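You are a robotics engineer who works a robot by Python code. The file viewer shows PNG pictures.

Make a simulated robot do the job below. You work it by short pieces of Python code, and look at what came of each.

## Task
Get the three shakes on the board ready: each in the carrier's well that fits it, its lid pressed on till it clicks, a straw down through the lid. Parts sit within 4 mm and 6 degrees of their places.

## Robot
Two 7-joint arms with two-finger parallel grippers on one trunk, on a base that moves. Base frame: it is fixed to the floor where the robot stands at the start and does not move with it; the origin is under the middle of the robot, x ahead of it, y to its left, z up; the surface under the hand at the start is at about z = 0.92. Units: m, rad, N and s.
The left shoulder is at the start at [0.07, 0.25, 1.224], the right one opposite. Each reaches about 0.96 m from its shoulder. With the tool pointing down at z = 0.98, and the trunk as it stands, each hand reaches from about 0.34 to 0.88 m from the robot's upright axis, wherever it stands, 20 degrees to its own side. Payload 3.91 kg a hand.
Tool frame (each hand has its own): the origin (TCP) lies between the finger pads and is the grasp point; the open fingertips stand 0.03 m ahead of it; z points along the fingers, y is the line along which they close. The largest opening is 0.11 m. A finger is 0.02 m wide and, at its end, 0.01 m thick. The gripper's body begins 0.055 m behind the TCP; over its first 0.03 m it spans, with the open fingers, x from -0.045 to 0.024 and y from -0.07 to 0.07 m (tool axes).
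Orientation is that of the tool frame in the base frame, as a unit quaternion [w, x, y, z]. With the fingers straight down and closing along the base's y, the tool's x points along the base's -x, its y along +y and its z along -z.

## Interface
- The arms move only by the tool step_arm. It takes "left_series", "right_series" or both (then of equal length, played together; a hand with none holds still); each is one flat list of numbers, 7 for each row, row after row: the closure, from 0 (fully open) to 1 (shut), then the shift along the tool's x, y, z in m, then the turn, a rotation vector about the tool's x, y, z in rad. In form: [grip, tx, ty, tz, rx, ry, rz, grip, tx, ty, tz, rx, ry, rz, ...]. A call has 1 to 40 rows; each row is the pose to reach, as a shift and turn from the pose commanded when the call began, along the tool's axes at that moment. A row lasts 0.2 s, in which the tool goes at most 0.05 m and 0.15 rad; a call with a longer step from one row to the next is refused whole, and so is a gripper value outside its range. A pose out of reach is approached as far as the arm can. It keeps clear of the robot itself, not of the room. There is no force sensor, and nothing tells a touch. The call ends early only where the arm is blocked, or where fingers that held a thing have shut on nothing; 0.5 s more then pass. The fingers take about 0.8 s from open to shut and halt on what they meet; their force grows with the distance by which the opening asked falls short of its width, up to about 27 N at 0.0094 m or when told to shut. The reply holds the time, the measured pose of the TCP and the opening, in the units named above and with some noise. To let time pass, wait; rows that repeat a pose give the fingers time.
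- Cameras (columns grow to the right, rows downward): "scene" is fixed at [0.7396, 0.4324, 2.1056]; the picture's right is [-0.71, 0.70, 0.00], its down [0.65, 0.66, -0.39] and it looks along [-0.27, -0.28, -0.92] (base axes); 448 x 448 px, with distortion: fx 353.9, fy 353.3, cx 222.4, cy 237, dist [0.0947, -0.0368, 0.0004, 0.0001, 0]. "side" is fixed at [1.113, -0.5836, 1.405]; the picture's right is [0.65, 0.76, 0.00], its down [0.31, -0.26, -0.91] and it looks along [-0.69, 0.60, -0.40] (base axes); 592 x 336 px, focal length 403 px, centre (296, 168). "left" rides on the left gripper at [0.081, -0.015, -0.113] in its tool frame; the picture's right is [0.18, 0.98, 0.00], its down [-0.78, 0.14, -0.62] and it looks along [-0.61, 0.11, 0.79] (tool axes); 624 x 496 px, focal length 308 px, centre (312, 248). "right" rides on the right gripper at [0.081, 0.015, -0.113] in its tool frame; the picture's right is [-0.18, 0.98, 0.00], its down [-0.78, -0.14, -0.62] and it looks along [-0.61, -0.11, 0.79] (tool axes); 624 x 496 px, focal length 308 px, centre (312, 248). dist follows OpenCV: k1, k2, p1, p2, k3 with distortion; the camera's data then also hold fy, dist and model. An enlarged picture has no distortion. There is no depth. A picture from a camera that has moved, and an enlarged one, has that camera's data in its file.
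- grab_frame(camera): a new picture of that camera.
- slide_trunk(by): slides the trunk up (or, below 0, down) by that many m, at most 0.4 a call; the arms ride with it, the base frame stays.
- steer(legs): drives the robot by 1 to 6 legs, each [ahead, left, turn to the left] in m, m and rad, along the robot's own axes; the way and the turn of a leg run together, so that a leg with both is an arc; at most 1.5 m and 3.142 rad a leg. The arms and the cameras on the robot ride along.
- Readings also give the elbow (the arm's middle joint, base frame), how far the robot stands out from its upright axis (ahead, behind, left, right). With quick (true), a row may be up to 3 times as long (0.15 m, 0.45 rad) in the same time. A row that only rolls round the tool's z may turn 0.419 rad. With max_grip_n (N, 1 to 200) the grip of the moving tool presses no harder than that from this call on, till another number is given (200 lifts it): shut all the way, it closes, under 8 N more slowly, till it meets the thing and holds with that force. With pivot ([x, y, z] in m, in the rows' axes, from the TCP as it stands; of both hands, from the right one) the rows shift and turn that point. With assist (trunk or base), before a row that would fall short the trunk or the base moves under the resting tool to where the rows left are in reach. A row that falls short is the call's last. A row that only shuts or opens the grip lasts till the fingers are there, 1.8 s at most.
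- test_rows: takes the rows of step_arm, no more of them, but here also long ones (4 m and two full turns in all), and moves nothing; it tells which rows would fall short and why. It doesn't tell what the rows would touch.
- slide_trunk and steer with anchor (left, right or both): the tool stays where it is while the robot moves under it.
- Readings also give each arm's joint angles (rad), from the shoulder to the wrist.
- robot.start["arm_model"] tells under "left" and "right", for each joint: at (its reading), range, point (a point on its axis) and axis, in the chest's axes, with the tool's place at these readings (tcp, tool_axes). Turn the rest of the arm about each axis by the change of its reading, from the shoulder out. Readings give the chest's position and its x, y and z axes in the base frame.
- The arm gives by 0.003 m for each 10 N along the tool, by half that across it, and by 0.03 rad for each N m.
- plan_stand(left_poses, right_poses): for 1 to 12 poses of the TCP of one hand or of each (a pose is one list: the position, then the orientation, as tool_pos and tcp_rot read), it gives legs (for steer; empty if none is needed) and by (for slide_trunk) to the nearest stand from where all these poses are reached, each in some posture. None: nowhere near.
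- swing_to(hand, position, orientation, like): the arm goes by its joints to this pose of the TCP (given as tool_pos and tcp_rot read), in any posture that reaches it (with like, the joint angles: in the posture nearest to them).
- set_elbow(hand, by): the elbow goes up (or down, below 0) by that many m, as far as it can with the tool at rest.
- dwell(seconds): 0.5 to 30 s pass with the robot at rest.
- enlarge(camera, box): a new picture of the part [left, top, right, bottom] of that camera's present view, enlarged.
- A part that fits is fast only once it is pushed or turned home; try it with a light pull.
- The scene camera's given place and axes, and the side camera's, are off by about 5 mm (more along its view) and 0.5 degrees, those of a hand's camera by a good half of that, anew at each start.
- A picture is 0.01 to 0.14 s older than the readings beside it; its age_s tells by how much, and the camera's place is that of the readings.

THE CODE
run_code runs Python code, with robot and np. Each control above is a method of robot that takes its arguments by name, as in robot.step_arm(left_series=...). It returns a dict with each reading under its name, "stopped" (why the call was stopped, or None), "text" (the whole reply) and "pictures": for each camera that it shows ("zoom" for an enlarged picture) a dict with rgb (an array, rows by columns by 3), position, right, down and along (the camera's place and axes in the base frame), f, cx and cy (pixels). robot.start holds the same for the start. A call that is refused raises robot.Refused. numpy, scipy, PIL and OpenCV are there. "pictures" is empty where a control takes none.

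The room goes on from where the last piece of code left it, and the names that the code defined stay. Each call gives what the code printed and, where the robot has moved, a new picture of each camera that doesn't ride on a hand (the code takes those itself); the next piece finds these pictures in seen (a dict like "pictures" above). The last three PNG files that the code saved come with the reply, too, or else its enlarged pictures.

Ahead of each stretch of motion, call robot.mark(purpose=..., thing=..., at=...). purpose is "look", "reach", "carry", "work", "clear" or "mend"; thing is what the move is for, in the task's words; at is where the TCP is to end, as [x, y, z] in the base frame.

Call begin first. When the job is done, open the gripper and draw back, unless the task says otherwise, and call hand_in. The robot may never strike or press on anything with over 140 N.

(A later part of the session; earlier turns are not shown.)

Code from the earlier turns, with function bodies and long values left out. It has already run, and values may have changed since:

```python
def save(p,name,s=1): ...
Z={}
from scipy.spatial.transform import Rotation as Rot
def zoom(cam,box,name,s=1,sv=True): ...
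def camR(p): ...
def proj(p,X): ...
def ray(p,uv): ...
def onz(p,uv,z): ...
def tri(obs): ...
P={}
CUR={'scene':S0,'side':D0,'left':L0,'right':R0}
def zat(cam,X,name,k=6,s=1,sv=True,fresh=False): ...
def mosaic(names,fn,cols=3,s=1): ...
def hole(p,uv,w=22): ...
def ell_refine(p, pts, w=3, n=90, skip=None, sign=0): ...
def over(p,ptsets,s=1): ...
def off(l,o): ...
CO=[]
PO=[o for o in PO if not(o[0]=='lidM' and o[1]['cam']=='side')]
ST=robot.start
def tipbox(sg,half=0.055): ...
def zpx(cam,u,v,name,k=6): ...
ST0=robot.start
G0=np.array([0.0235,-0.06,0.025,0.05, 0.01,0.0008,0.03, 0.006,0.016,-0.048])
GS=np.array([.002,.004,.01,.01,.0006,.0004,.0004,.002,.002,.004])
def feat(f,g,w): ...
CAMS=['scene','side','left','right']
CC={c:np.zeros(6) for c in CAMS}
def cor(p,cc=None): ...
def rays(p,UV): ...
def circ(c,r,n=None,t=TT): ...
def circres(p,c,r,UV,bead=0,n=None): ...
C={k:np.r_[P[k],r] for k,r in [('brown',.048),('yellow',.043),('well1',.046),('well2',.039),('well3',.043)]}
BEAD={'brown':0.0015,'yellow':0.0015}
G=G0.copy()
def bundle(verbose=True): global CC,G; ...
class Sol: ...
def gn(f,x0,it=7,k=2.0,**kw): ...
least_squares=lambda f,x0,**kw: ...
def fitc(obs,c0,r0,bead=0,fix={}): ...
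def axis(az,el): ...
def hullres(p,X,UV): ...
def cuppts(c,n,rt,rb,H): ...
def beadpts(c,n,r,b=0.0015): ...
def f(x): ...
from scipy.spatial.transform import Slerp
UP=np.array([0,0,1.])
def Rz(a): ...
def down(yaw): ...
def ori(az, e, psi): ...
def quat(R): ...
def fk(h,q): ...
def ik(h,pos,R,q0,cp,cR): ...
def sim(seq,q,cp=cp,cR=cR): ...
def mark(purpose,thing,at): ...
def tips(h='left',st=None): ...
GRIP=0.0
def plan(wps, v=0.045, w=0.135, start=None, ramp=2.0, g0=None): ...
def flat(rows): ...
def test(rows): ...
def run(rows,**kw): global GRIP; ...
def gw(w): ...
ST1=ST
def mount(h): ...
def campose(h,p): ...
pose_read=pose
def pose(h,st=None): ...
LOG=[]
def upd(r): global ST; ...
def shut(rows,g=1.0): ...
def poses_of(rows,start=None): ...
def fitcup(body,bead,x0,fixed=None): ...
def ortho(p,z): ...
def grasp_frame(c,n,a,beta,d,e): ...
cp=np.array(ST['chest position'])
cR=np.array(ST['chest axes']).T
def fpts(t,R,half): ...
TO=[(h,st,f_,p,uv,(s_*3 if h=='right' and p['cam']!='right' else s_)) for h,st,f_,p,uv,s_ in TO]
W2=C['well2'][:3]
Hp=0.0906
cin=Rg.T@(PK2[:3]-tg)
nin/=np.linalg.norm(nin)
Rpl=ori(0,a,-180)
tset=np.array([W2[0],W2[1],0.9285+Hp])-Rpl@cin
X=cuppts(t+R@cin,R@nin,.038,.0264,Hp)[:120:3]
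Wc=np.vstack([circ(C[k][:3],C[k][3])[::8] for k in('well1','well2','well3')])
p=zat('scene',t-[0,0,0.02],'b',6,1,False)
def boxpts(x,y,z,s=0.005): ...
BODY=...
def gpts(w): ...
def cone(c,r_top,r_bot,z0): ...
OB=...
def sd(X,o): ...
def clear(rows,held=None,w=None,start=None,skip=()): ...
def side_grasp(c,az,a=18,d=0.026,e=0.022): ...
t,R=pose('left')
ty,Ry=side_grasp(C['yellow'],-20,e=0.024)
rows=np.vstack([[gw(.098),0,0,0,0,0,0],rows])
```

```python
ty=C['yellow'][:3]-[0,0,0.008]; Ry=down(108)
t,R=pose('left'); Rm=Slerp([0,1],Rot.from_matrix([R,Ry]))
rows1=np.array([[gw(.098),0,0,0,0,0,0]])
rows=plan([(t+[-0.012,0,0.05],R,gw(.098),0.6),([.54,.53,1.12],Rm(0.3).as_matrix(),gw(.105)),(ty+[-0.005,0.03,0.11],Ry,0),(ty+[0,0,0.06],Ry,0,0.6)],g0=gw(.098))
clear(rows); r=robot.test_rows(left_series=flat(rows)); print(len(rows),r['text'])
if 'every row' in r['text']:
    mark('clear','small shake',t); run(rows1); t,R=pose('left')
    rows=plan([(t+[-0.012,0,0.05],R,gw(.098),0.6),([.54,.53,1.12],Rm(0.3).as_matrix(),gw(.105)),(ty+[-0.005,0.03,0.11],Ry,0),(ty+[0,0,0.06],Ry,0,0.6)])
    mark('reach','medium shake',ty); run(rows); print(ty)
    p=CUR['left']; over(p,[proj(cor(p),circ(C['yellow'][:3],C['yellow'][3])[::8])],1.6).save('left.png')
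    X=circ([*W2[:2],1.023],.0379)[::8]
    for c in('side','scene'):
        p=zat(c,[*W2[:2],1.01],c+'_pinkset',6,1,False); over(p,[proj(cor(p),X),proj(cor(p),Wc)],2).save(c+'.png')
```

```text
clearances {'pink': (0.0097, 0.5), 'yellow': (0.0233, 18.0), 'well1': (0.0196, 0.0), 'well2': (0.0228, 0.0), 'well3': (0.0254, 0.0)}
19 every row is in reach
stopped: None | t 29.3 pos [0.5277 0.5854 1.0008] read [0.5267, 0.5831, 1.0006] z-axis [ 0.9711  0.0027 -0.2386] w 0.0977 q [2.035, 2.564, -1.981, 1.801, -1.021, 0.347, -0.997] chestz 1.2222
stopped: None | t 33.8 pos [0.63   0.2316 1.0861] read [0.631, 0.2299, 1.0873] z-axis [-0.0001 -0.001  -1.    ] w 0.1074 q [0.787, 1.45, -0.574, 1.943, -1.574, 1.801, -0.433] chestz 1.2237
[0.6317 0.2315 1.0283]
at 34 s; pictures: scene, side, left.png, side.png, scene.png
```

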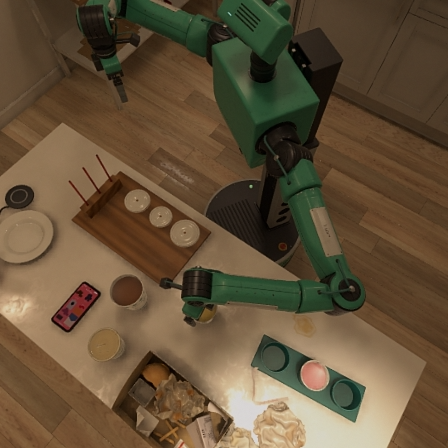

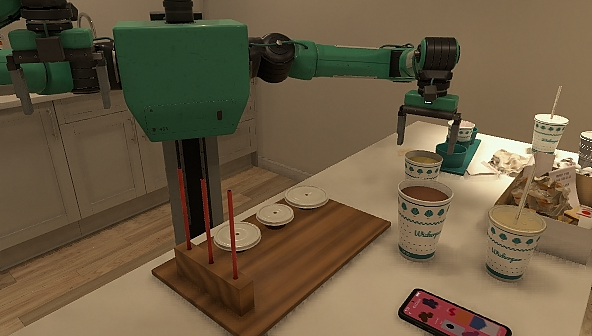

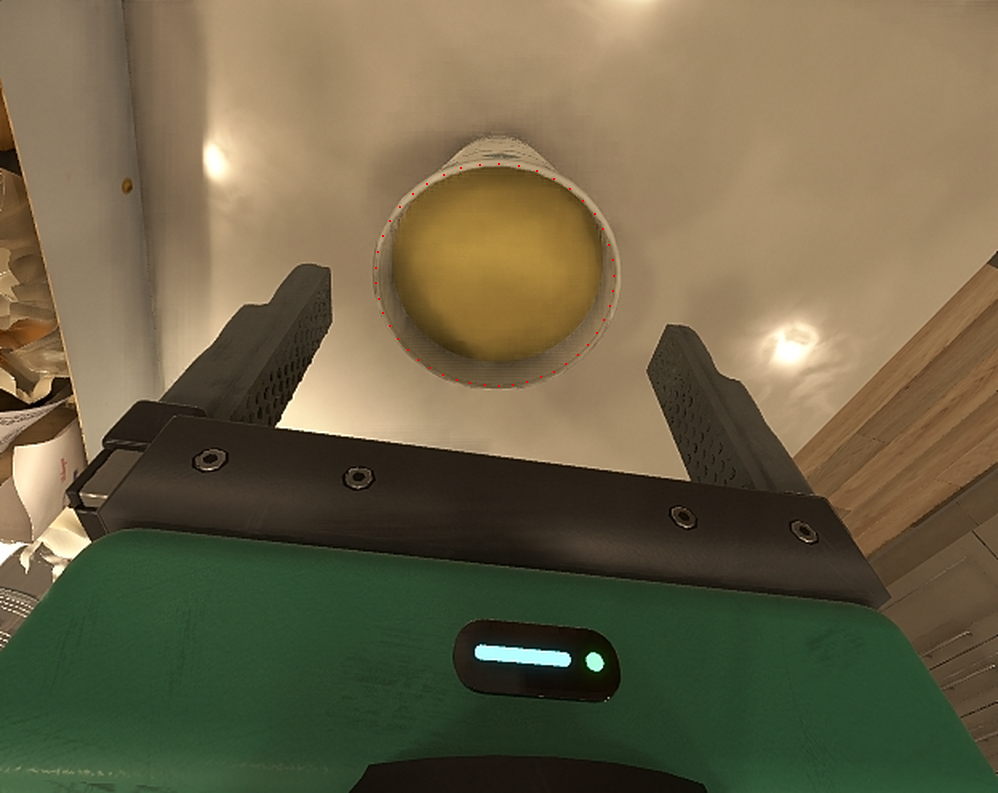

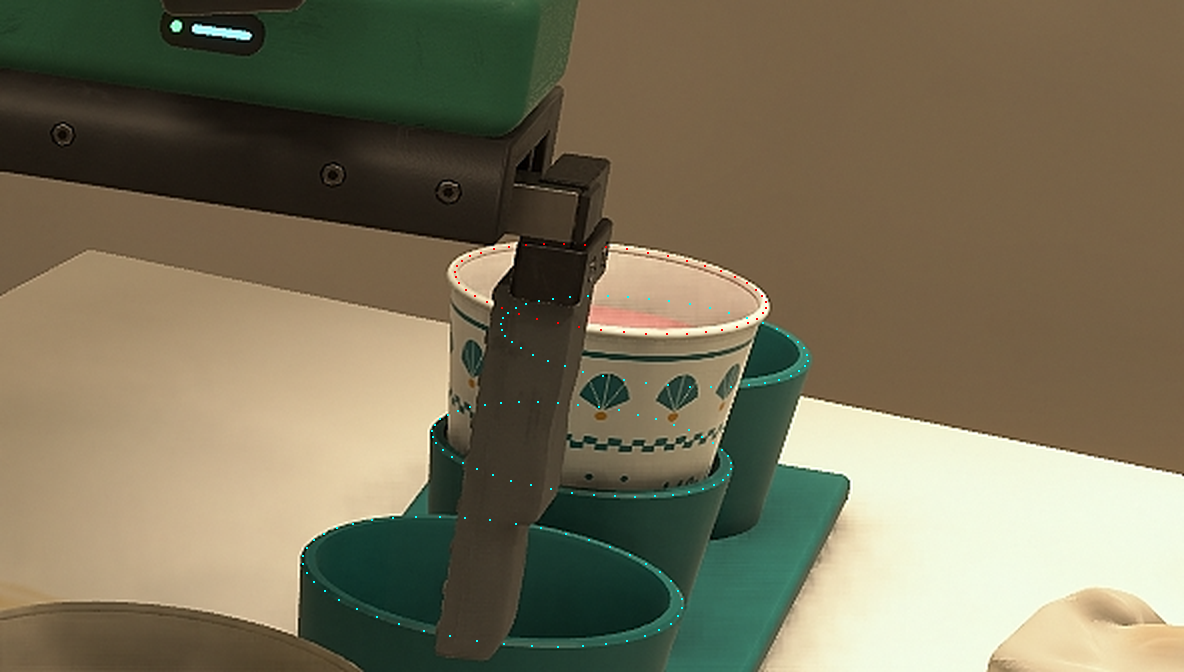

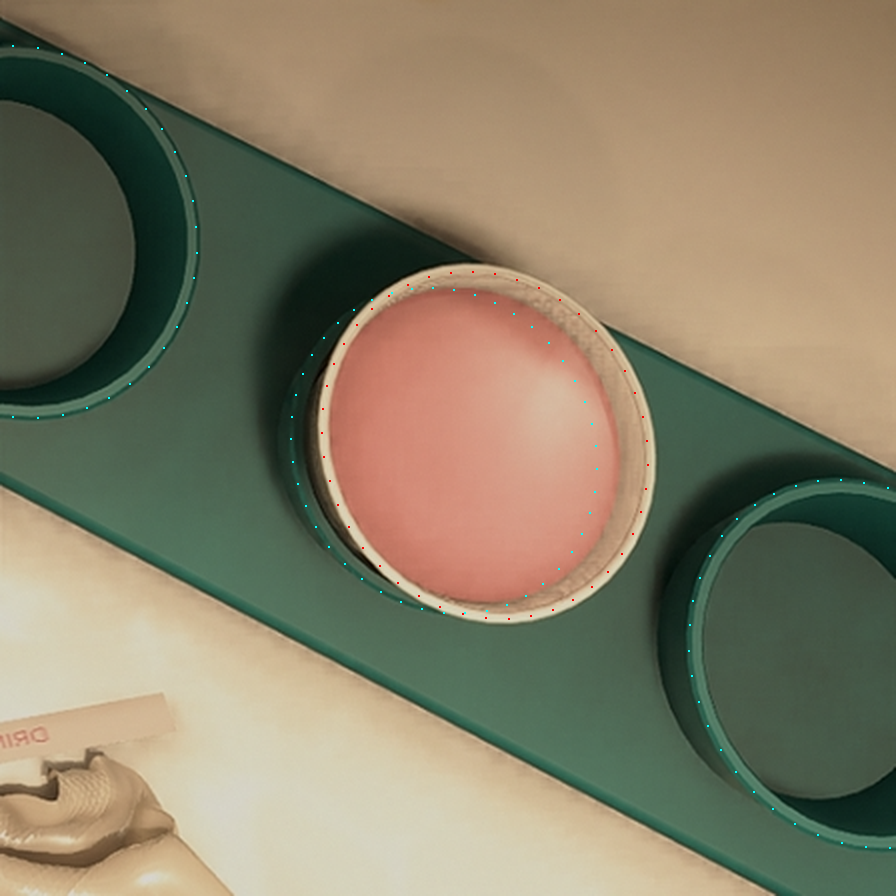

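```python
for i,uv in zip([2,1,0],[(63,133.5),(332,175),(448.5,192)]): TO.append(('left',ST,('screw',i),Z['side_pinkset'],np.array(uv)/2,0.7))
run(shut(plan([(ty,Ry,gw(.1),0.5)]))); print(ty)
tg,Rg=pose('left'); cin=Rg.T@(C['yellow'][:3]-tg); print(cin); cin[1]=0; nin=np.array([0,0,-1.]); Hy=C['yellow'][2]-0.9205
W3=C['well3'][:3]; Rpl=down(108); tpre=np.array([W3[0],W3[1],0.979+0.012+Hy])-Rpl@cin
held=cuppts(cin,nin,.044,.031,Hy)
rows=plan([(tg+[-0.002,0.01,0.05],Ry,1,0.5),([.59,.38,1.15],Ry,1,0.7),([.53,.61,1.165],Rpl,1,0.7),(tpre+[0.002,-0.006,0.04],Rpl,1,0.5),(tpre,Rpl,1,0.4)],ramp=5)
clear(rows,held,0.088,skip=['yellow']); r=robot.test_rows(left_series=flat(rows)); print(len(rows),r['text'])
if 'every row' in r['text'] and 0.08<ST['left_gripper_width']<0.092:
    mark('carry','medium shake',tpre-[0,0,0.06]); run(rows); print(tpre)
    t,R=pose('left'); X=cuppts(t+R@cin,R@nin,.043,.0305,Hy)[::3]
    p=CUR['left']; over(p,[proj(cor(p),X),proj(cor(p),Wc)],1.6).save('left.png')
    p=zat('side',t-[0,0,0.06],'a',4.5,1,False); over(p,[proj(cor(p),X),proj(cor(p),Wc)],2).save('a.png')
    p=zat('scene',t-[0,0,0.1],'b',6,1,False); over(p,[proj(cor(p),X),proj(cor(p),Wc)],2).save('b.png')
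```

```text
stopped: None | t 35.9 pos [0.6334 0.2302 1.0278] read [0.6328, 0.2304, 1.0284] z-axis [-0.0047  0.0039 -1.    ] w 0.0861 q [0.688, 1.457, -0.632, 1.946, -1.632, 1.663, -0.433] chestz 1.2237
[0.6317 0.2315 1.0283]
[-0.0018  0.0013 -0.0085]
clearances {'pink': (0.0223, 18.5), 'well2': (0.0399, 23.0), 'well3': (0.0125, 23.0), 'table': (0.0047, 0.0)}
24 every row is in reach
stopped: None | t 41.1 pos [0.5009 0.6869 1.0985] read [0.501, 0.6857, 1.0978] z-axis [ 0.0035 -0.0012 -1.    ] w 0.0861 q [1.012, 2.089, -1.269, 1.283, -1.257, 1.457, -1.656] chestz 1.2229
[0.5033 0.6857 1.0983]
at 41 s; pictures: scene, side, left.png, a.png, b.png
```

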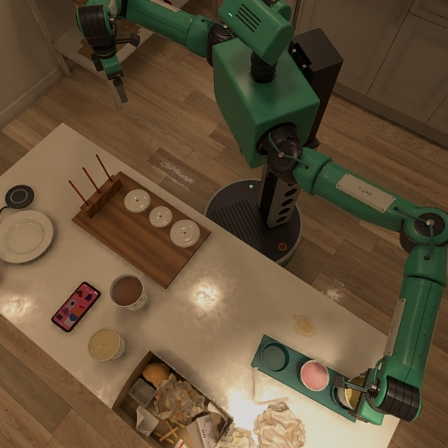

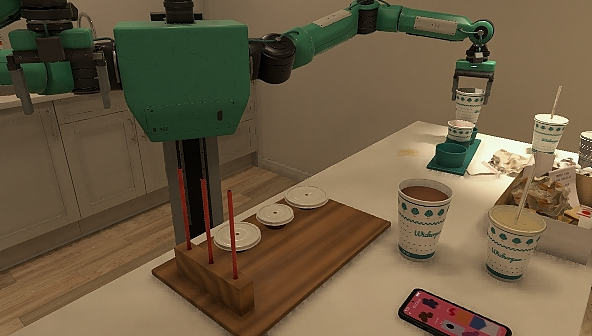

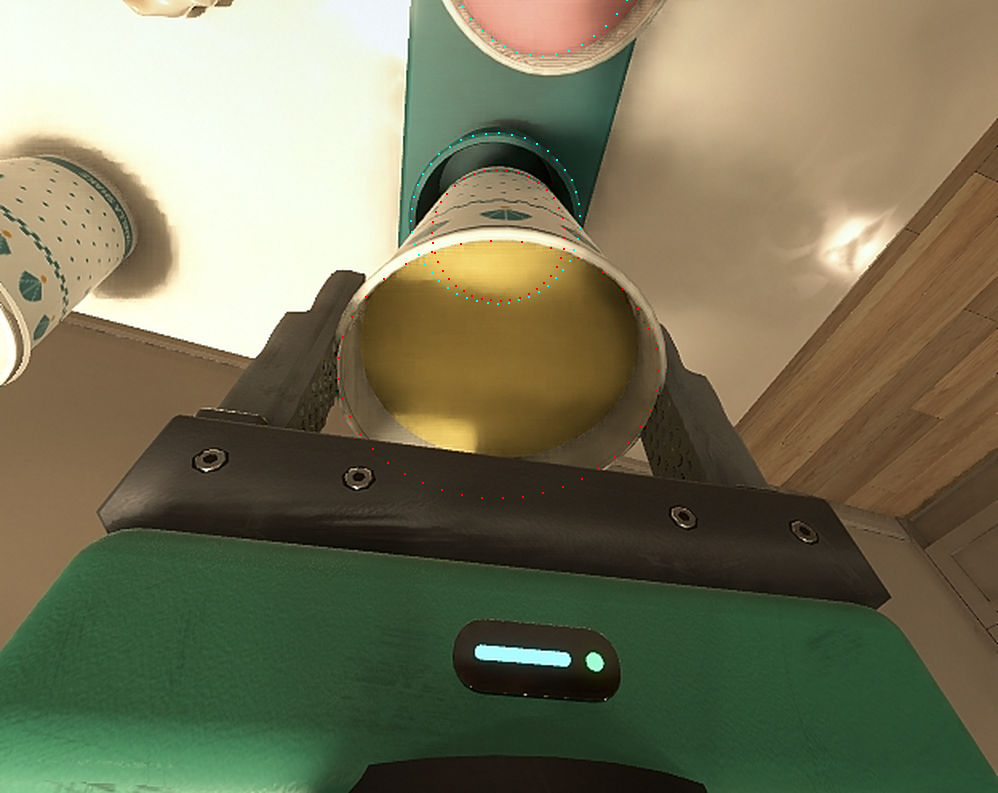

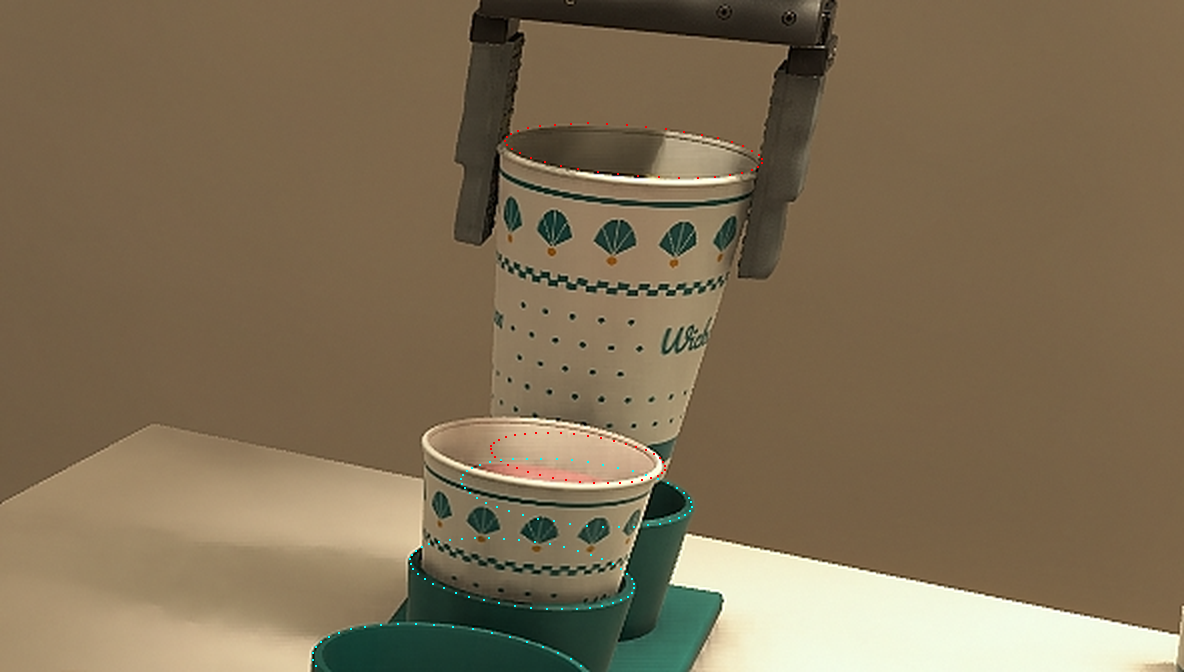

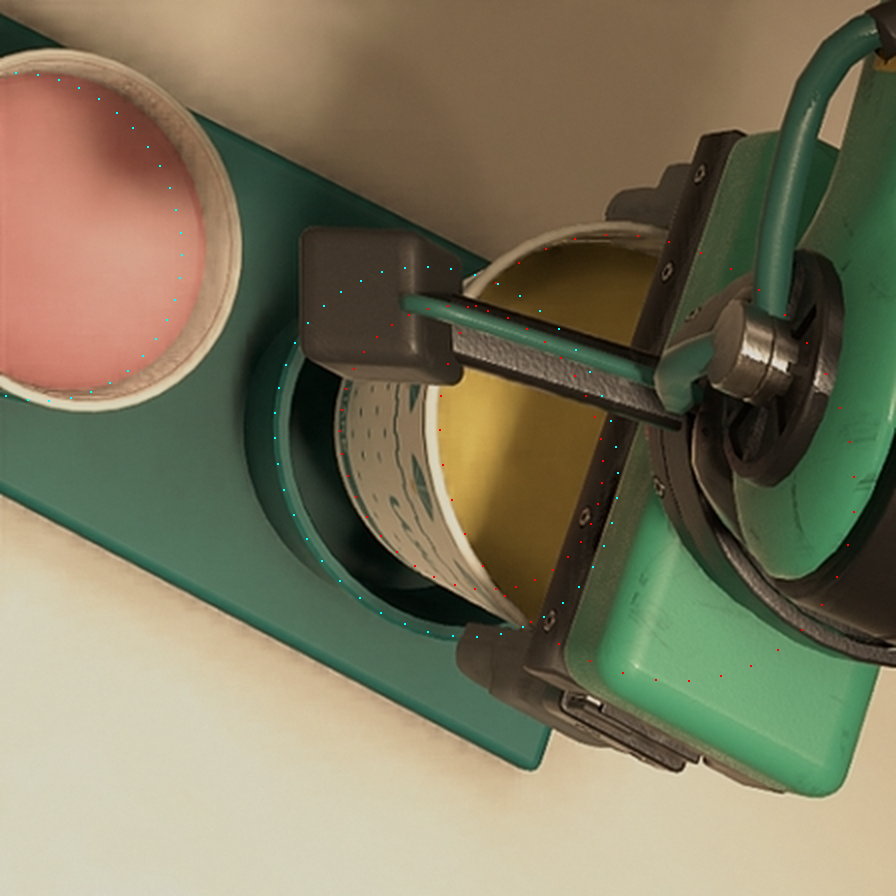

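```python
def avgpose(a,b,k=0.5):
    return a[0]+k*(b[0]-a[0]),Rot.from_rotvec(k*Rot.from_matrix(b[1]@a[1].T).as_rotvec()).as_matrix()@a[1]
STS=[ST0,ST1]+LOG
for st in STS:
    st['cam_left']=st['pose_left']
d=np.array([np.r_[s['cam_left'][1].T@(pose_read('left',s)[0]-s['cam_left'][0]),Rot.from_matrix(s['cam_left'][1].T@pose_read('left',s)[1]).as_rotvec()] for s in STS]); print(d.mean(0)*1000,d.std(0)*1000)
for st in STS: st['pose_left']=avgpose(st['cam_left'],pose_read('left',st))
ST0['cam_right']=ST0['pose_right']; ST0['pose_right']=avgpose(ST0['cam_right'],pose_read('right',ST0))
def findst(p):
    if 'st' not in p:
        h=p['cam']; t=campose(h,p)[0]; l=[s for s in [ST0,ST1]+LOG if 'cam_'+h in s]
        p['st']=min(l,key=lambda s:np.linalg.norm(s['cam_'+h][0]-t))
    return p['st']
SC={}
def pose_c(h,st,sc=None):
    t,R=st['pose_'+h]; x=(SC if sc is None else sc).get((h,id(st)))
    return (t,R) if x is None else (t+x[:3],Rot.from_rotvec(x[3:]).as_matrix()@R)
MT={h:mount(h) for h in('left','right')}
def camR(p):
    if 'R' not in p:
        M=np.array([p['right'],p['down'],p['along']],float); u,s,vt=np.linalg.svd(M); p['R']=u@vt
    return p['R']
def cor(p,cc=None,sc=None,tool=False):
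    x=(cc or CC)[p['cam']]; q=dict(p)
    if p['cam'] in MT:
        t,Rt=(np.zeros(3),np.eye(3)) if tool else pose_c(p['cam'],findst(p),sc); m,M=MT[p['cam']]; R=M@Rt.T; pos=t+Rt@m
    else: R=camR(p); pos=p['position']
    R2=Rot.from_rotvec(x[3:]).as_matrix()@R
    q['position']=pos+R.T@x[:3]; q['right'],q['down'],q['along']=R2; q['R']=R2; return q
def bundle(verbose=True):
    global G,CC,SC
    pk=sorted(set(o[0] for o in PO)); ck=sorted(set(o[0] for o in CO))
    sk=sorted(set([(o[0],id(o[1])) for o in TO]+[(o[1]['cam'],id(findst(o[1]))) for o in PO+CO if o[1]['cam'] in MT]))
    x0=np.concatenate([CC[c] for c in CAMS]+[G]+[P[k] for k in pk]+[C[k] for k in ck]+[SC.get(k,np.zeros(6)) for k in sk])
    def un(x):
        cc={c:x[6*i:6*i+6] for i,c in enumerate(CAMS)}; g=x[24:34]; o=34
        pp={k:x[o+3*i:o+3*i+3] for i,k in enumerate(pk)}; o+=3*len(pk)
        ci={k:x[o+4*i:o+4*i+4] for i,k in enumerate(ck)}; o+=4*len(ck)
        return cc,g,pp,ci,{k:x[o+6*i:o+6*i+6] for i,k in enumerate(sk)}
    ix=un(np.arange(len(x0)))
    def pdep(p): return list(ix[0][p['cam']])+(list(ix[4][(p['cam'],id(findst(p)))]) if p['cam'] in MT else [])
    T=[]
    for c in CAMS: T.append((c,list(ix[0][c]),lambda u,c=c:u[0][c]/((1 if c in('scene','side') else .6)*np.array([.004,.004,.008,.006,.006,.006]))))
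    T.append(('g',list(ix[1]),lambda u:(u[1]-G0)/GS))
    for k in sk: T.append((k,list(ix[4][k]),lambda u,k=k:u[4][k]/np.array([.0007]*3+[.0012]*3)))
    for k,p,uv in PO: T.append(((k,p['cam']),pdep(p)+list(ix[2][k]),lambda u,k=k,p=p,uv=uv:(proj(cor(p,u[0],u[4]),u[2][k])[0]-uv)/(0.5 if p['cam'] in('scene','side') else 1.0)))
    for k,p,UV in CO: T.append(((k,p['cam']),pdep(p)+list(ix[3][k]),lambda u,k=k,p=p,UV=UV:circres(cor(p,u[0],u[4]),u[3][k][:3],u[3][k][3],UV,BEAD.get(k,0))/(3 if p['cam'] in('scene','side') else 7)))
    for h,st,f,p,uv,s in TO:
        def fn(u,h=h,st=st,f=f,p=p,uv=uv,s=s):
            t,R=pose_c(h,st,u[4]); return (proj(cor(p,u[0],u[4]),t+R@feat(f,u[1],st[h+'_gripper_width']))[0]-uv)/s
        T.append(((h,f,p['cam']),list(set(pdep(p)+list(ix[1])+list(ix[4][(h,id(st))]))),fn))
    x=x0.copy()
    for it in range(6):
        u=un(x); rs=[fn(u) for _,_,fn in T]; r=np.concatenate(rs); J=np.zeros((len(r),len(x))); o=0
        for (_,dep,fn),r0 in zip(T,rs):
            for j in dep:
                x[j]+=2e-6; J[o:o+len(r0),j]=(fn(u)-r0)/2e-6; x[j]-=2e-6
            o+=len(r0)
        w=np.ones(len(r))
        for _ in range(5):
            dx=np.linalg.lstsq(J*w[:,None],-r*w,rcond=None)[0]; w=(1+((r+J@dx)/2)**2)**-.25
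        x=x+dx
        if np.abs(dx).max()<2e-5: break
    u=un(x); CC,G,pp,ci,SC=u; P.update(pp); C.update(ci); sd_=un(np.sqrt(np.diag(np.linalg.inv(J.T@J))))
    if verbose:
        for c in CAMS: print(c,CC[c]*1000,sd_[0][c]*1000)
        print('G',G)
        for k in pk: print(k,P[k],sd_[2][k]*1000)
        for k in ck: print(k,C[k],sd_[3][k]*1000)
        print('state corr rms',np.sqrt(np.mean(np.array(list(SC.values()))**2,0))*1000)
    for nm,_,fn in T:
        r=fn(u)
        if np.sqrt(np.mean(r**2))>1.3: print('  res',nm,r if len(r)<11 else np.sqrt(np.mean(r**2)))
TO=[(h,st,f_,p,uv,(s_/3 if h=='right' and p['cam']!='right' else s_)) for h,st,f_,p,uv,s_ in TO]
for i,uv in zip([3,2,1,0],[(699.5,174.5),(667,271.5),(585.5,517),(550,620)]): TO.append(('left',ST,('screw',i),Z['b'],np.array(uv)/2,0.8))
for i,uv in zip([1,0],[(724,12),(789,17.5)]): TO.append(('left',ST,('screw',i),Z['a'],np.array(uv)/2,0.7))
bundle(); print(pose('left')[0],pose_c('left',ST)[0])
```

```text
[ 0.1272  0.7024 -0.6758  0.0879 -0.9921 -0.2763] [0.7823 1.1874 0.9348 1.6117 1.6678 0.9635]
scene [ 1.6697 -1.4233  2.8634  2.6268  4.7242 -6.8394] [0.9406 0.8679 0.8327 0.7848 0.9092 0.627 ]
side [-3.514  -0.4604 -3.6081  2.8214 -0.2594  3.0282] [0.7367 0.9741 1.0281 0.8931 0.7054 0.6889]
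left [-0.118   1.3525  0.0598 -1.6618  0.553   0.8195] [0.0886 0.2522 0.3365 0.9541 0.7327 0.5224]
right [ 0.8446  2.5621  6.5777 -1.0447 -0.0322  0.5497] [0.0854 0.2568 0.3309 1.1691 0.7529 0.4862]
G [ 0.0234 -0.0646  0.0252  0.0459  0.0097  0.0008  0.0295  0.0054  0.0165 -0.0493]
dA [0.7021 0.497  0.978 ] [0.3401 0.3679 0.4601]
dB [0.7044 0.5123 0.9872] [0.3409 0.3725 0.4581]
dC [0.7085 0.5301 0.9878] [0.367  0.3864 0.5977]
lidL [ 0.4886 -0.0177  0.9602] [0.4391 0.4744 0.5426]
lidM [ 0.5241 -0.2348  0.9605] [0.5172 0.5806 0.6119]
lidS [ 0.5063 -0.1261  0.9602] [0.4711 0.5184 0.5723]
straw1b [ 0.5443 -0.3459  0.9871] [0.5528 0.6484 0.6419]
straw1top [ 0.5442 -0.3455  1.1424] [0.5215 0.6362 0.5892]
straw2b [ 0.6034 -0.3362  0.9872] [0.559  0.6371 0.6388]
straw2top [ 0.6036 -0.336   1.1426] [0.5537 0.6309 0.6065]
straw3b [ 0.6627 -0.3265  0.9872] [0.5689 0.6289 0.6399]
straw3top [ 0.6627 -0.3262  1.1427] [0.5503 0.6205 0.6097]
brown [0.7593 0.0374 1.0599 0.0486] [0.3906 0.4004 0.4907 0.1207]
well1 [0.5728 0.48   0.9783 0.0439] [0.3559 0.3724 0.4538 0.127 ]
well2 [0.5373 0.5867 0.9779 0.037 ] [0.3993 0.4222 0.4889 0.1343]
well3 [0.5034 0.6873 0.9773 0.0403] [0.4434 0.4929 0.5432 0.1478]
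yellow [0.6321 0.2313 1.0353 0.0429] [0.3342 0.3371 0.4455 0.1303]
state corr rms [0.5691 0.2705 0.222  0.3487 0.2914 0.21  ]
  res ('right', ('corner', 1, -1), 'right') [0.3915 1.8838]
[0.5009 0.6863 1.0981] [0.5011 0.6863 1.0977]
at 41 s; pictures: none, as the robot has not moved
```

```python
CMD=(np.array([0.5016,0.6862,1.098]),avgpose((np.zeros(3),down(108)),pose('left'),0.7)[1]); PV=0.3
def upd(r):
    global ST
    ST=r; p=robot.grab_frame(camera='left')['pictures']['left']; p['cam']='left'; p['st']=r; CUR['left']=p
    r['cam_left']=campose('left',p); r['pose_left']=avgpose(r['cam_left'],pose_read('left',r)); LOG.append(r); return r
plan0=plan; poses_of0=poses_of
def plan(wps,**kw):
    kw.setdefault('start',CMD); return plan0(wps,**kw)
def poses_of(rows,start=None): return poses_of0(rows,start or CMD)
def run(rows,free=True,**kw):
    global GRIP,CMD,PV
    rows=np.asarray(rows,float).reshape(-1,7); new=poses_of(rows)[-1]
    r=upd(robot.step_arm(left_series=flat(rows),**kw)); GRIP=float(rows[-1,0]); t,R=pose('left')
    print('stopped:',r['stopped'],'| t',r['clock'],'pos',t,'err mm',np.round((t-new[0])*1000,1),'rot err mrad',np.round(Rot.from_matrix(R@new[1].T).as_rotvec()*1000,1),'w',r['left_gripper_width'],'q',r['left_joint angles'])
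    if r['stopped']: CMD=(t,R); PV=0.5; print(r['text'][:400]); raise RuntimeError('stopped')
    PV+=0.01+0.5*np.linalg.norm(rows[-1,1:4])
    if free:
        k=PV/(PV+0.5); CMD=avgpose(new,(t,R),k); PV*=1-k; r['est']=CMD
    else: CMD=new
    return r
def ok(rows):
    r=robot.test_rows(left_series=flat(rows)); print(len(rows),'rows:',r['text']); assert 'every row' in r['text']; return rows
W1,W2,W3=[C[k][:3] for k in('well1','well2','well3')]; Wc=np.vstack([circ(C[k][:3],C[k][3])[::8] for k in('well1','well2','well3')])
cin=np.array([-0.001,0,-0.007]); Hy=0.116
tset=np.array([W3[0],W3[1],0.929+Hy])-Rpl@cin
run(plan([(tset+[0,0,0.03],Rpl,1,0.35),(tset,Rpl,1,0.2)],ramp=4),free=False); print(tset)
t,R=pose('left'); X=circ([*W3[:2],0.931+Hy],.043)[::8]
p=CUR['left']; over(p,[proj(cor(p),X),proj(cor(p),Wc)],1.6).save('left.png')
p=zat('side',t-[0,0,0.02],'a',6,1,False); over(p,[proj(cor(p),X),proj(cor(p),Wc)],2).save('a.png')
p=zat('scene',C['brown'][:3],'b',6,1,False); over(p,[proj(cor(p),circ(C['brown'][:3],C['brown'][3])[::8])],1.5).save('b.png')
```

```text
stopped: None | t 42.9 pos [0.5025 0.6855 1.0408] err mm [-1.2 -0.8  2.8] rot err mrad [ 2.9 -6.6  2.7] w 0.0861 q [1.058, 2.054, -1.417, 1.295, -1.258, 1.337, -1.651]
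[0.5037 0.6863 1.038 ]
at 43 s; pictures: scene, side, left.png, a.png, b.png
```

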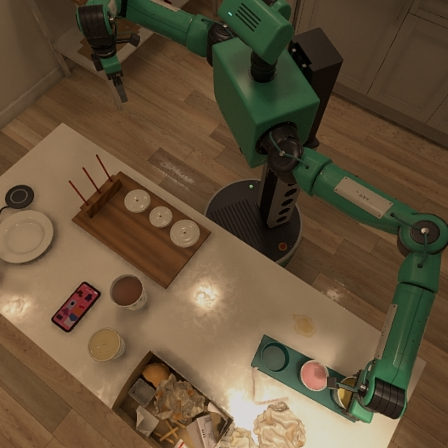

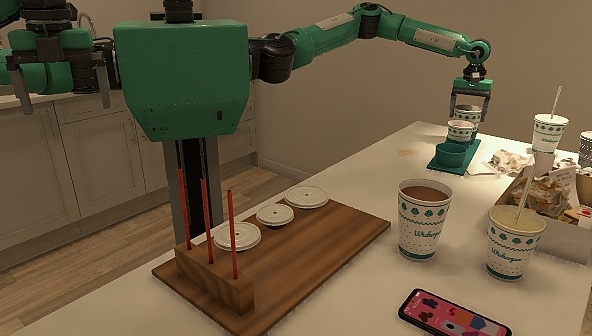

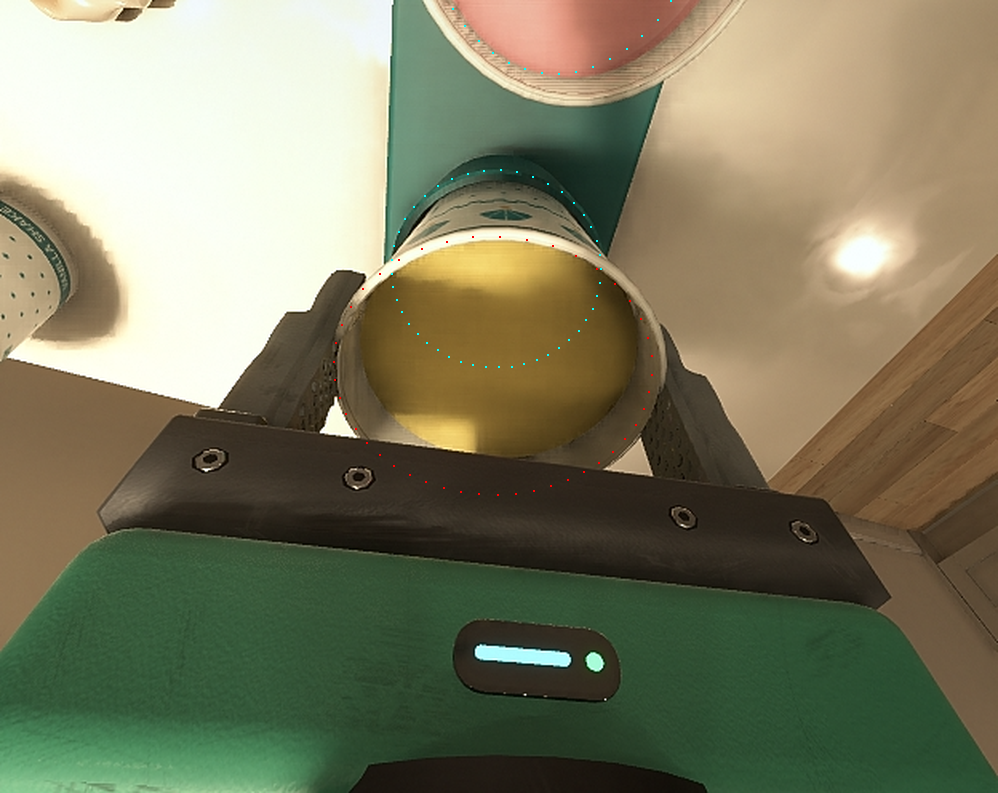

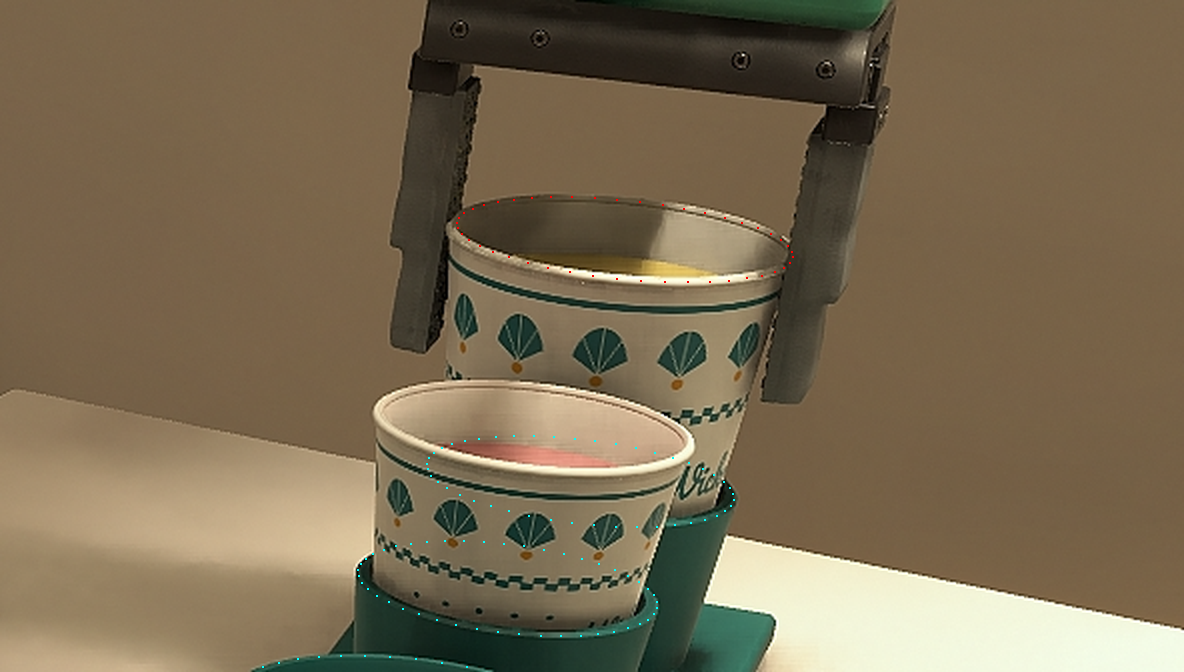

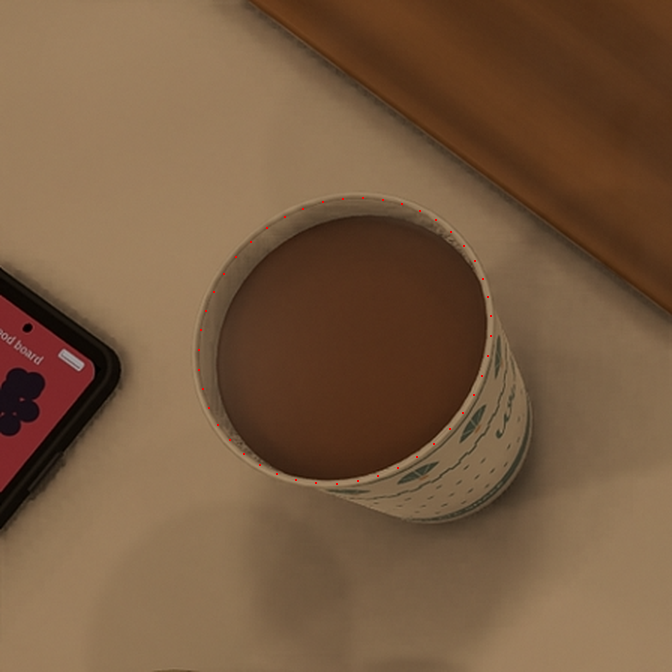

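```python
for i,uv in zip([3,2,1,0],[(459.5,29),(539.5,38),(741,61),(826,70)]): TO.append(('left',ST,('screw',i),Z['a'],np.array(uv)/2,0.7))
OB['yellow']=cone([*W3[:2],1.049],.044,.031,.931)
tb=C['brown'][:3]-[0,0,0.008]; Rb=down(100); t,R=CMD
def opn(w,free=True): return run([[gw(w),0,0,0,0,0,0]],free=free)
mark('clear','medium shake',t+[0,0,0.07]); opn(.108); t,R=CMD
rows=plan([(t+[0,0,0.05],R,0,0.7),([.54,.59,1.125],R,0),(tb+[-0.03,0.075,0.078],Rb,0),(tb+[0,0,0.058],Rb,0,0.7)]); clear(rows); ok(rows)
mark('reach','large shake',tb); run(rows)
p=CUR['left']; over(p,[proj(cor(p),circ(C['brown'][:3],C['brown'][3])[::8])],1.6).save('left.png')
X=np.vstack([circ([*W3[:2],0.931+Hy],.043)[::8],circ([*W2[:2],0.931+Hp],.0375)[::8]])
for c in('side','scene'):
    p=zat(c,[*(W2+W3)[:2]/2,1.035],c+'_yset',5,1,False); over(p,[proj(cor(p),X),proj(cor(p),Wc)],2).save(c+'.png')
```

```text
stopped: None | t 43.6 pos [0.5016 0.6859 1.0382] err mm [-2.2 -0.4  0.2] rot err mrad [-3.1  1.3  1.2] w 0.1081 q [1.058, 2.049, -1.421, 1.288, -1.255, 1.342, -1.655]
clearances {'yellow': (0.0093, 0.0), 'brown': (0.0181, 19.0), 'tan': (0.0362, 17.5)}
20 rows: every row is in reach
stopped: None | t 48.4 pos [0.7582 0.0364 1.1097] err mm [-1.1 -1.  -0.2] rot err mrad [ 1.9 -3.7  0.6] w 0.1081 q [1.482, 0.895, -1.22, 1.485, -1.66, 1.843, -0.449]
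at 48 s; pictures: scene, side, left.png, side.png, scene.png
```

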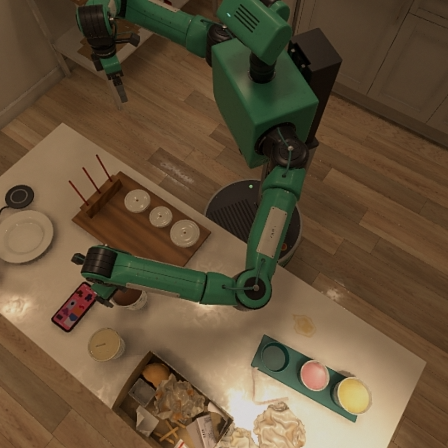

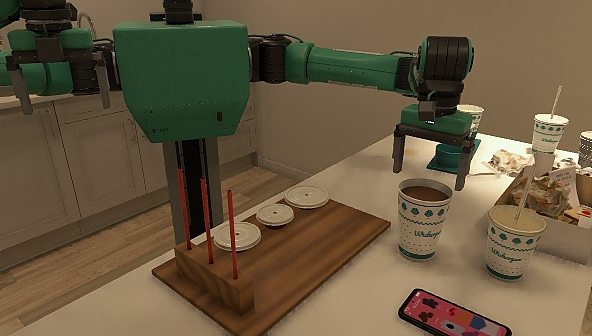

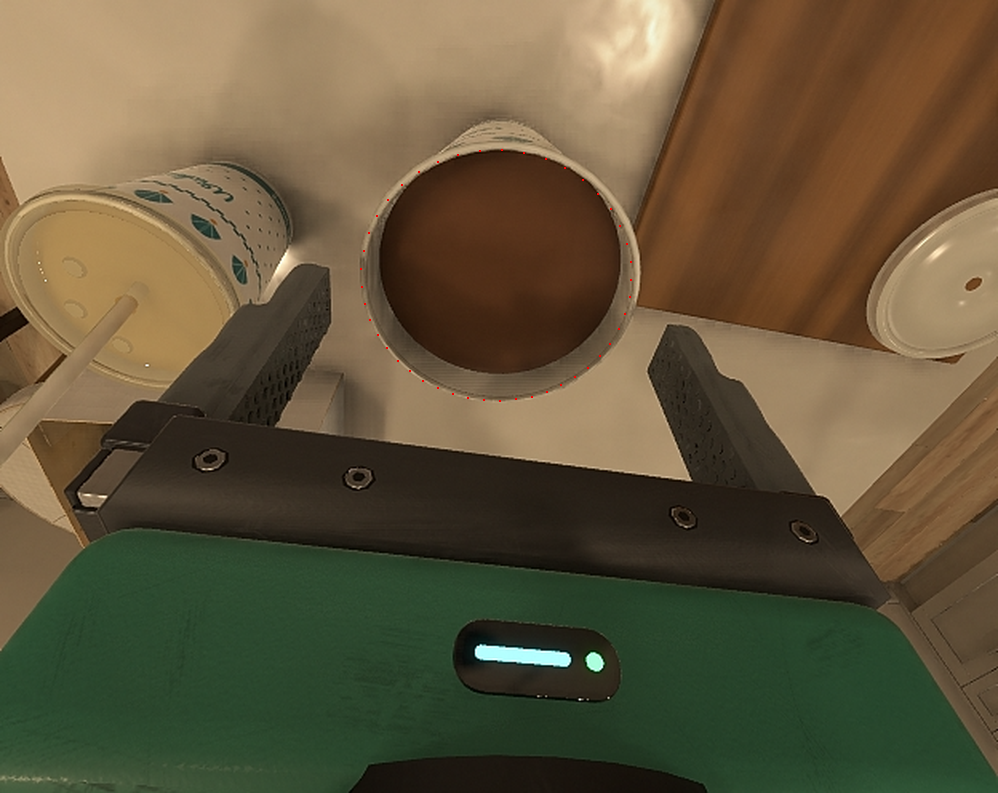

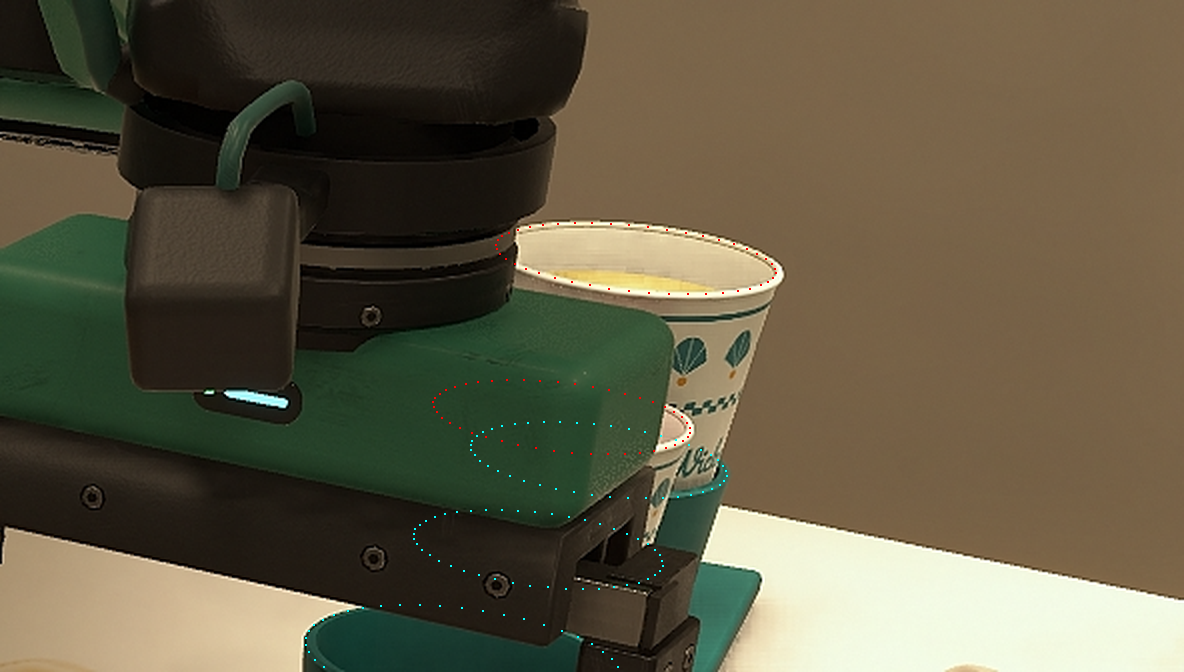

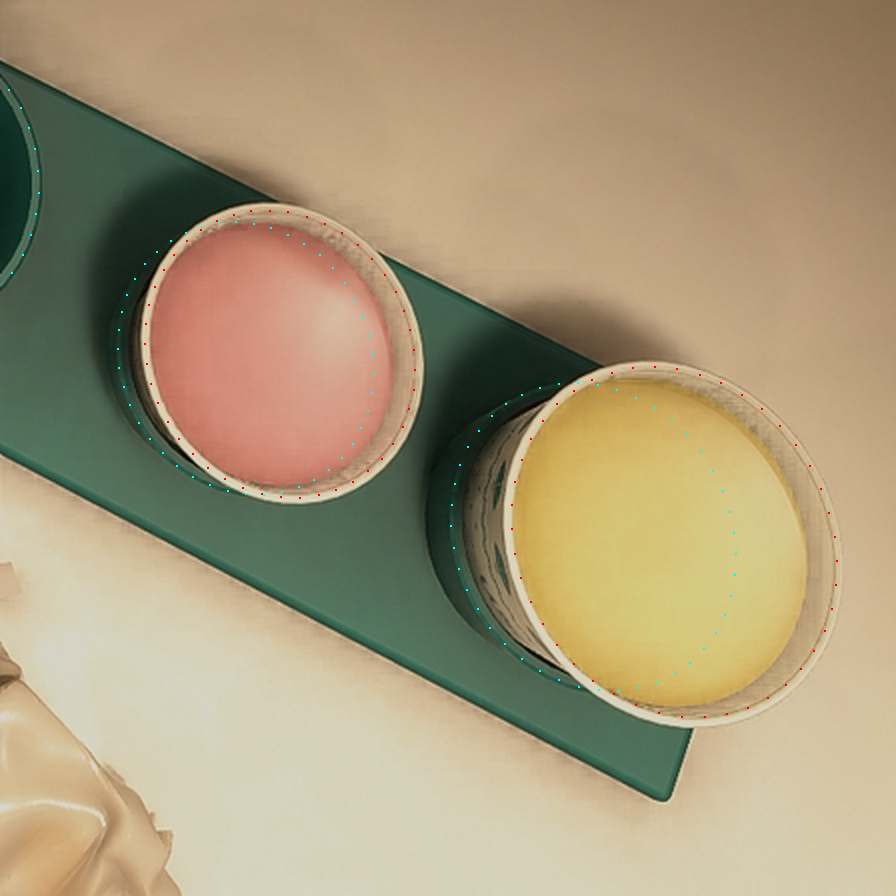

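```python
for i,uv in zip([2,1,0],[(92.5,496),(373.5,558.5),(497,585)]): TO.append(('left',ST,('screw',i),Z['side_yset'],np.array(uv)/2,0.7))
run(shut(plan([(tb,Rb,0,0.4)])),free=False)
tg,Rg=CMD; cin=np.array([0,0,-0.007]); Hb=C['brown'][2]-0.9192
Rpl=down(108); tpre=np.array([W1[0],W1[1],0.978+0.014+Hb])-Rpl@cin
held=cuppts(cin,nin,.05,.035,Hb)
rows=plan([(tg+[-0.003,0.008,0.035],Rb,1,0.5),([.70,.17,1.135],Rb,1,0.7),(tpre+[0.02,-0.05,0.014],Rpl,1,0.7),(tpre,Rpl,1,0.5)],ramp=5)
clear(rows,held,0.098,skip=['brown']); ok(rows); assert 0.092<ST['left_gripper_width']<0.102
mark('carry','large shake',tpre-[0,0,0.06]); run(rows)
t,R=pose('left'); X=cuppts(t+R@cin,R@nin,.0486,.0343,Hb)[::3]
p=CUR['left']; over(p,[proj(cor(p),X),proj(cor(p),Wc)],1.6).save('left.png')
p=zat('side',t-[0,0,0.07],'a',3.8,1,False); over(p,[proj(cor(p),X),proj(cor(p),Wc)],2).save('a.png')
```

```text
stopped: None | t 51.1 pos [0.7603 0.0391 1.054 ] err mm [1.  1.7 2.1] rot err mrad [ 1.1 -4.9  0.2] w 0.0817 q [1.396, 0.911, -1.241, 1.501, -1.7, 1.747, -0.456]
clearances {'well1': (0.0128, 20.0), 'table': (0.0025, 0.0)}
21 rows: every row is in reach
Traceback (most recent call last):
  File "code45", line 8, in <module>
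    clear(rows,held,0.098,skip=['brown']); ok(rows); assert 0.092<ST['left_gripper_width']<0.102
                                                            ^^^^^^^^^^^^^^^^^^^^^^^^^^^^^^^^^^^^
AssertionError
at 51 s; pictures: scene, side
```

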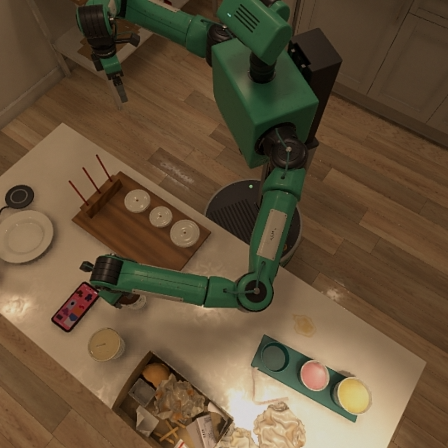

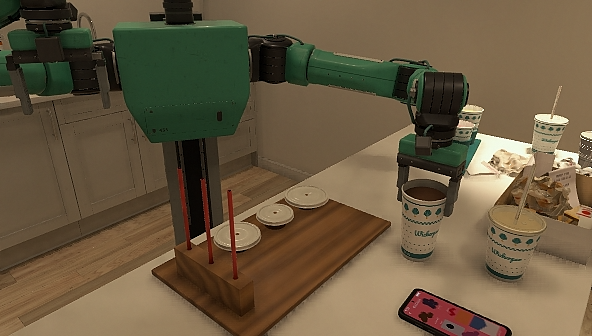

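```python
X=cuppts(C['brown'][:3],UP,.0486,.0343,Hb)[::3]
p=CUR['left']; over(p,[proj(cor(p),X)],1.6).save('left0.png')
p=robot.grab_frame(camera='left')['pictures']['left']; p['cam']='left'; p['st']=ST; print(p['position'],CUR['left']['position'])
mosaic([over(q,[proj(cor(q),X)],1.4) for q in(CUR['left'],p)],'left.png',2)
p=zat('side',tb-[0,0,0.05],'a',3,1,False); over(p,[proj(cor(p),X),proj(cor(p),tips())],2).save('a.png')
p=zat('scene',tb-[0,0,0.05],'b',6,1,False); over(p,[proj(cor(p),X),proj(cor(p),tips())],2).save('b.png')
```

```text
[ 0.7882 -0.0366  1.1669] [ 0.7882 -0.0366  1.1669]
at 51 s; pictures: left.png, a.png, b.png
```

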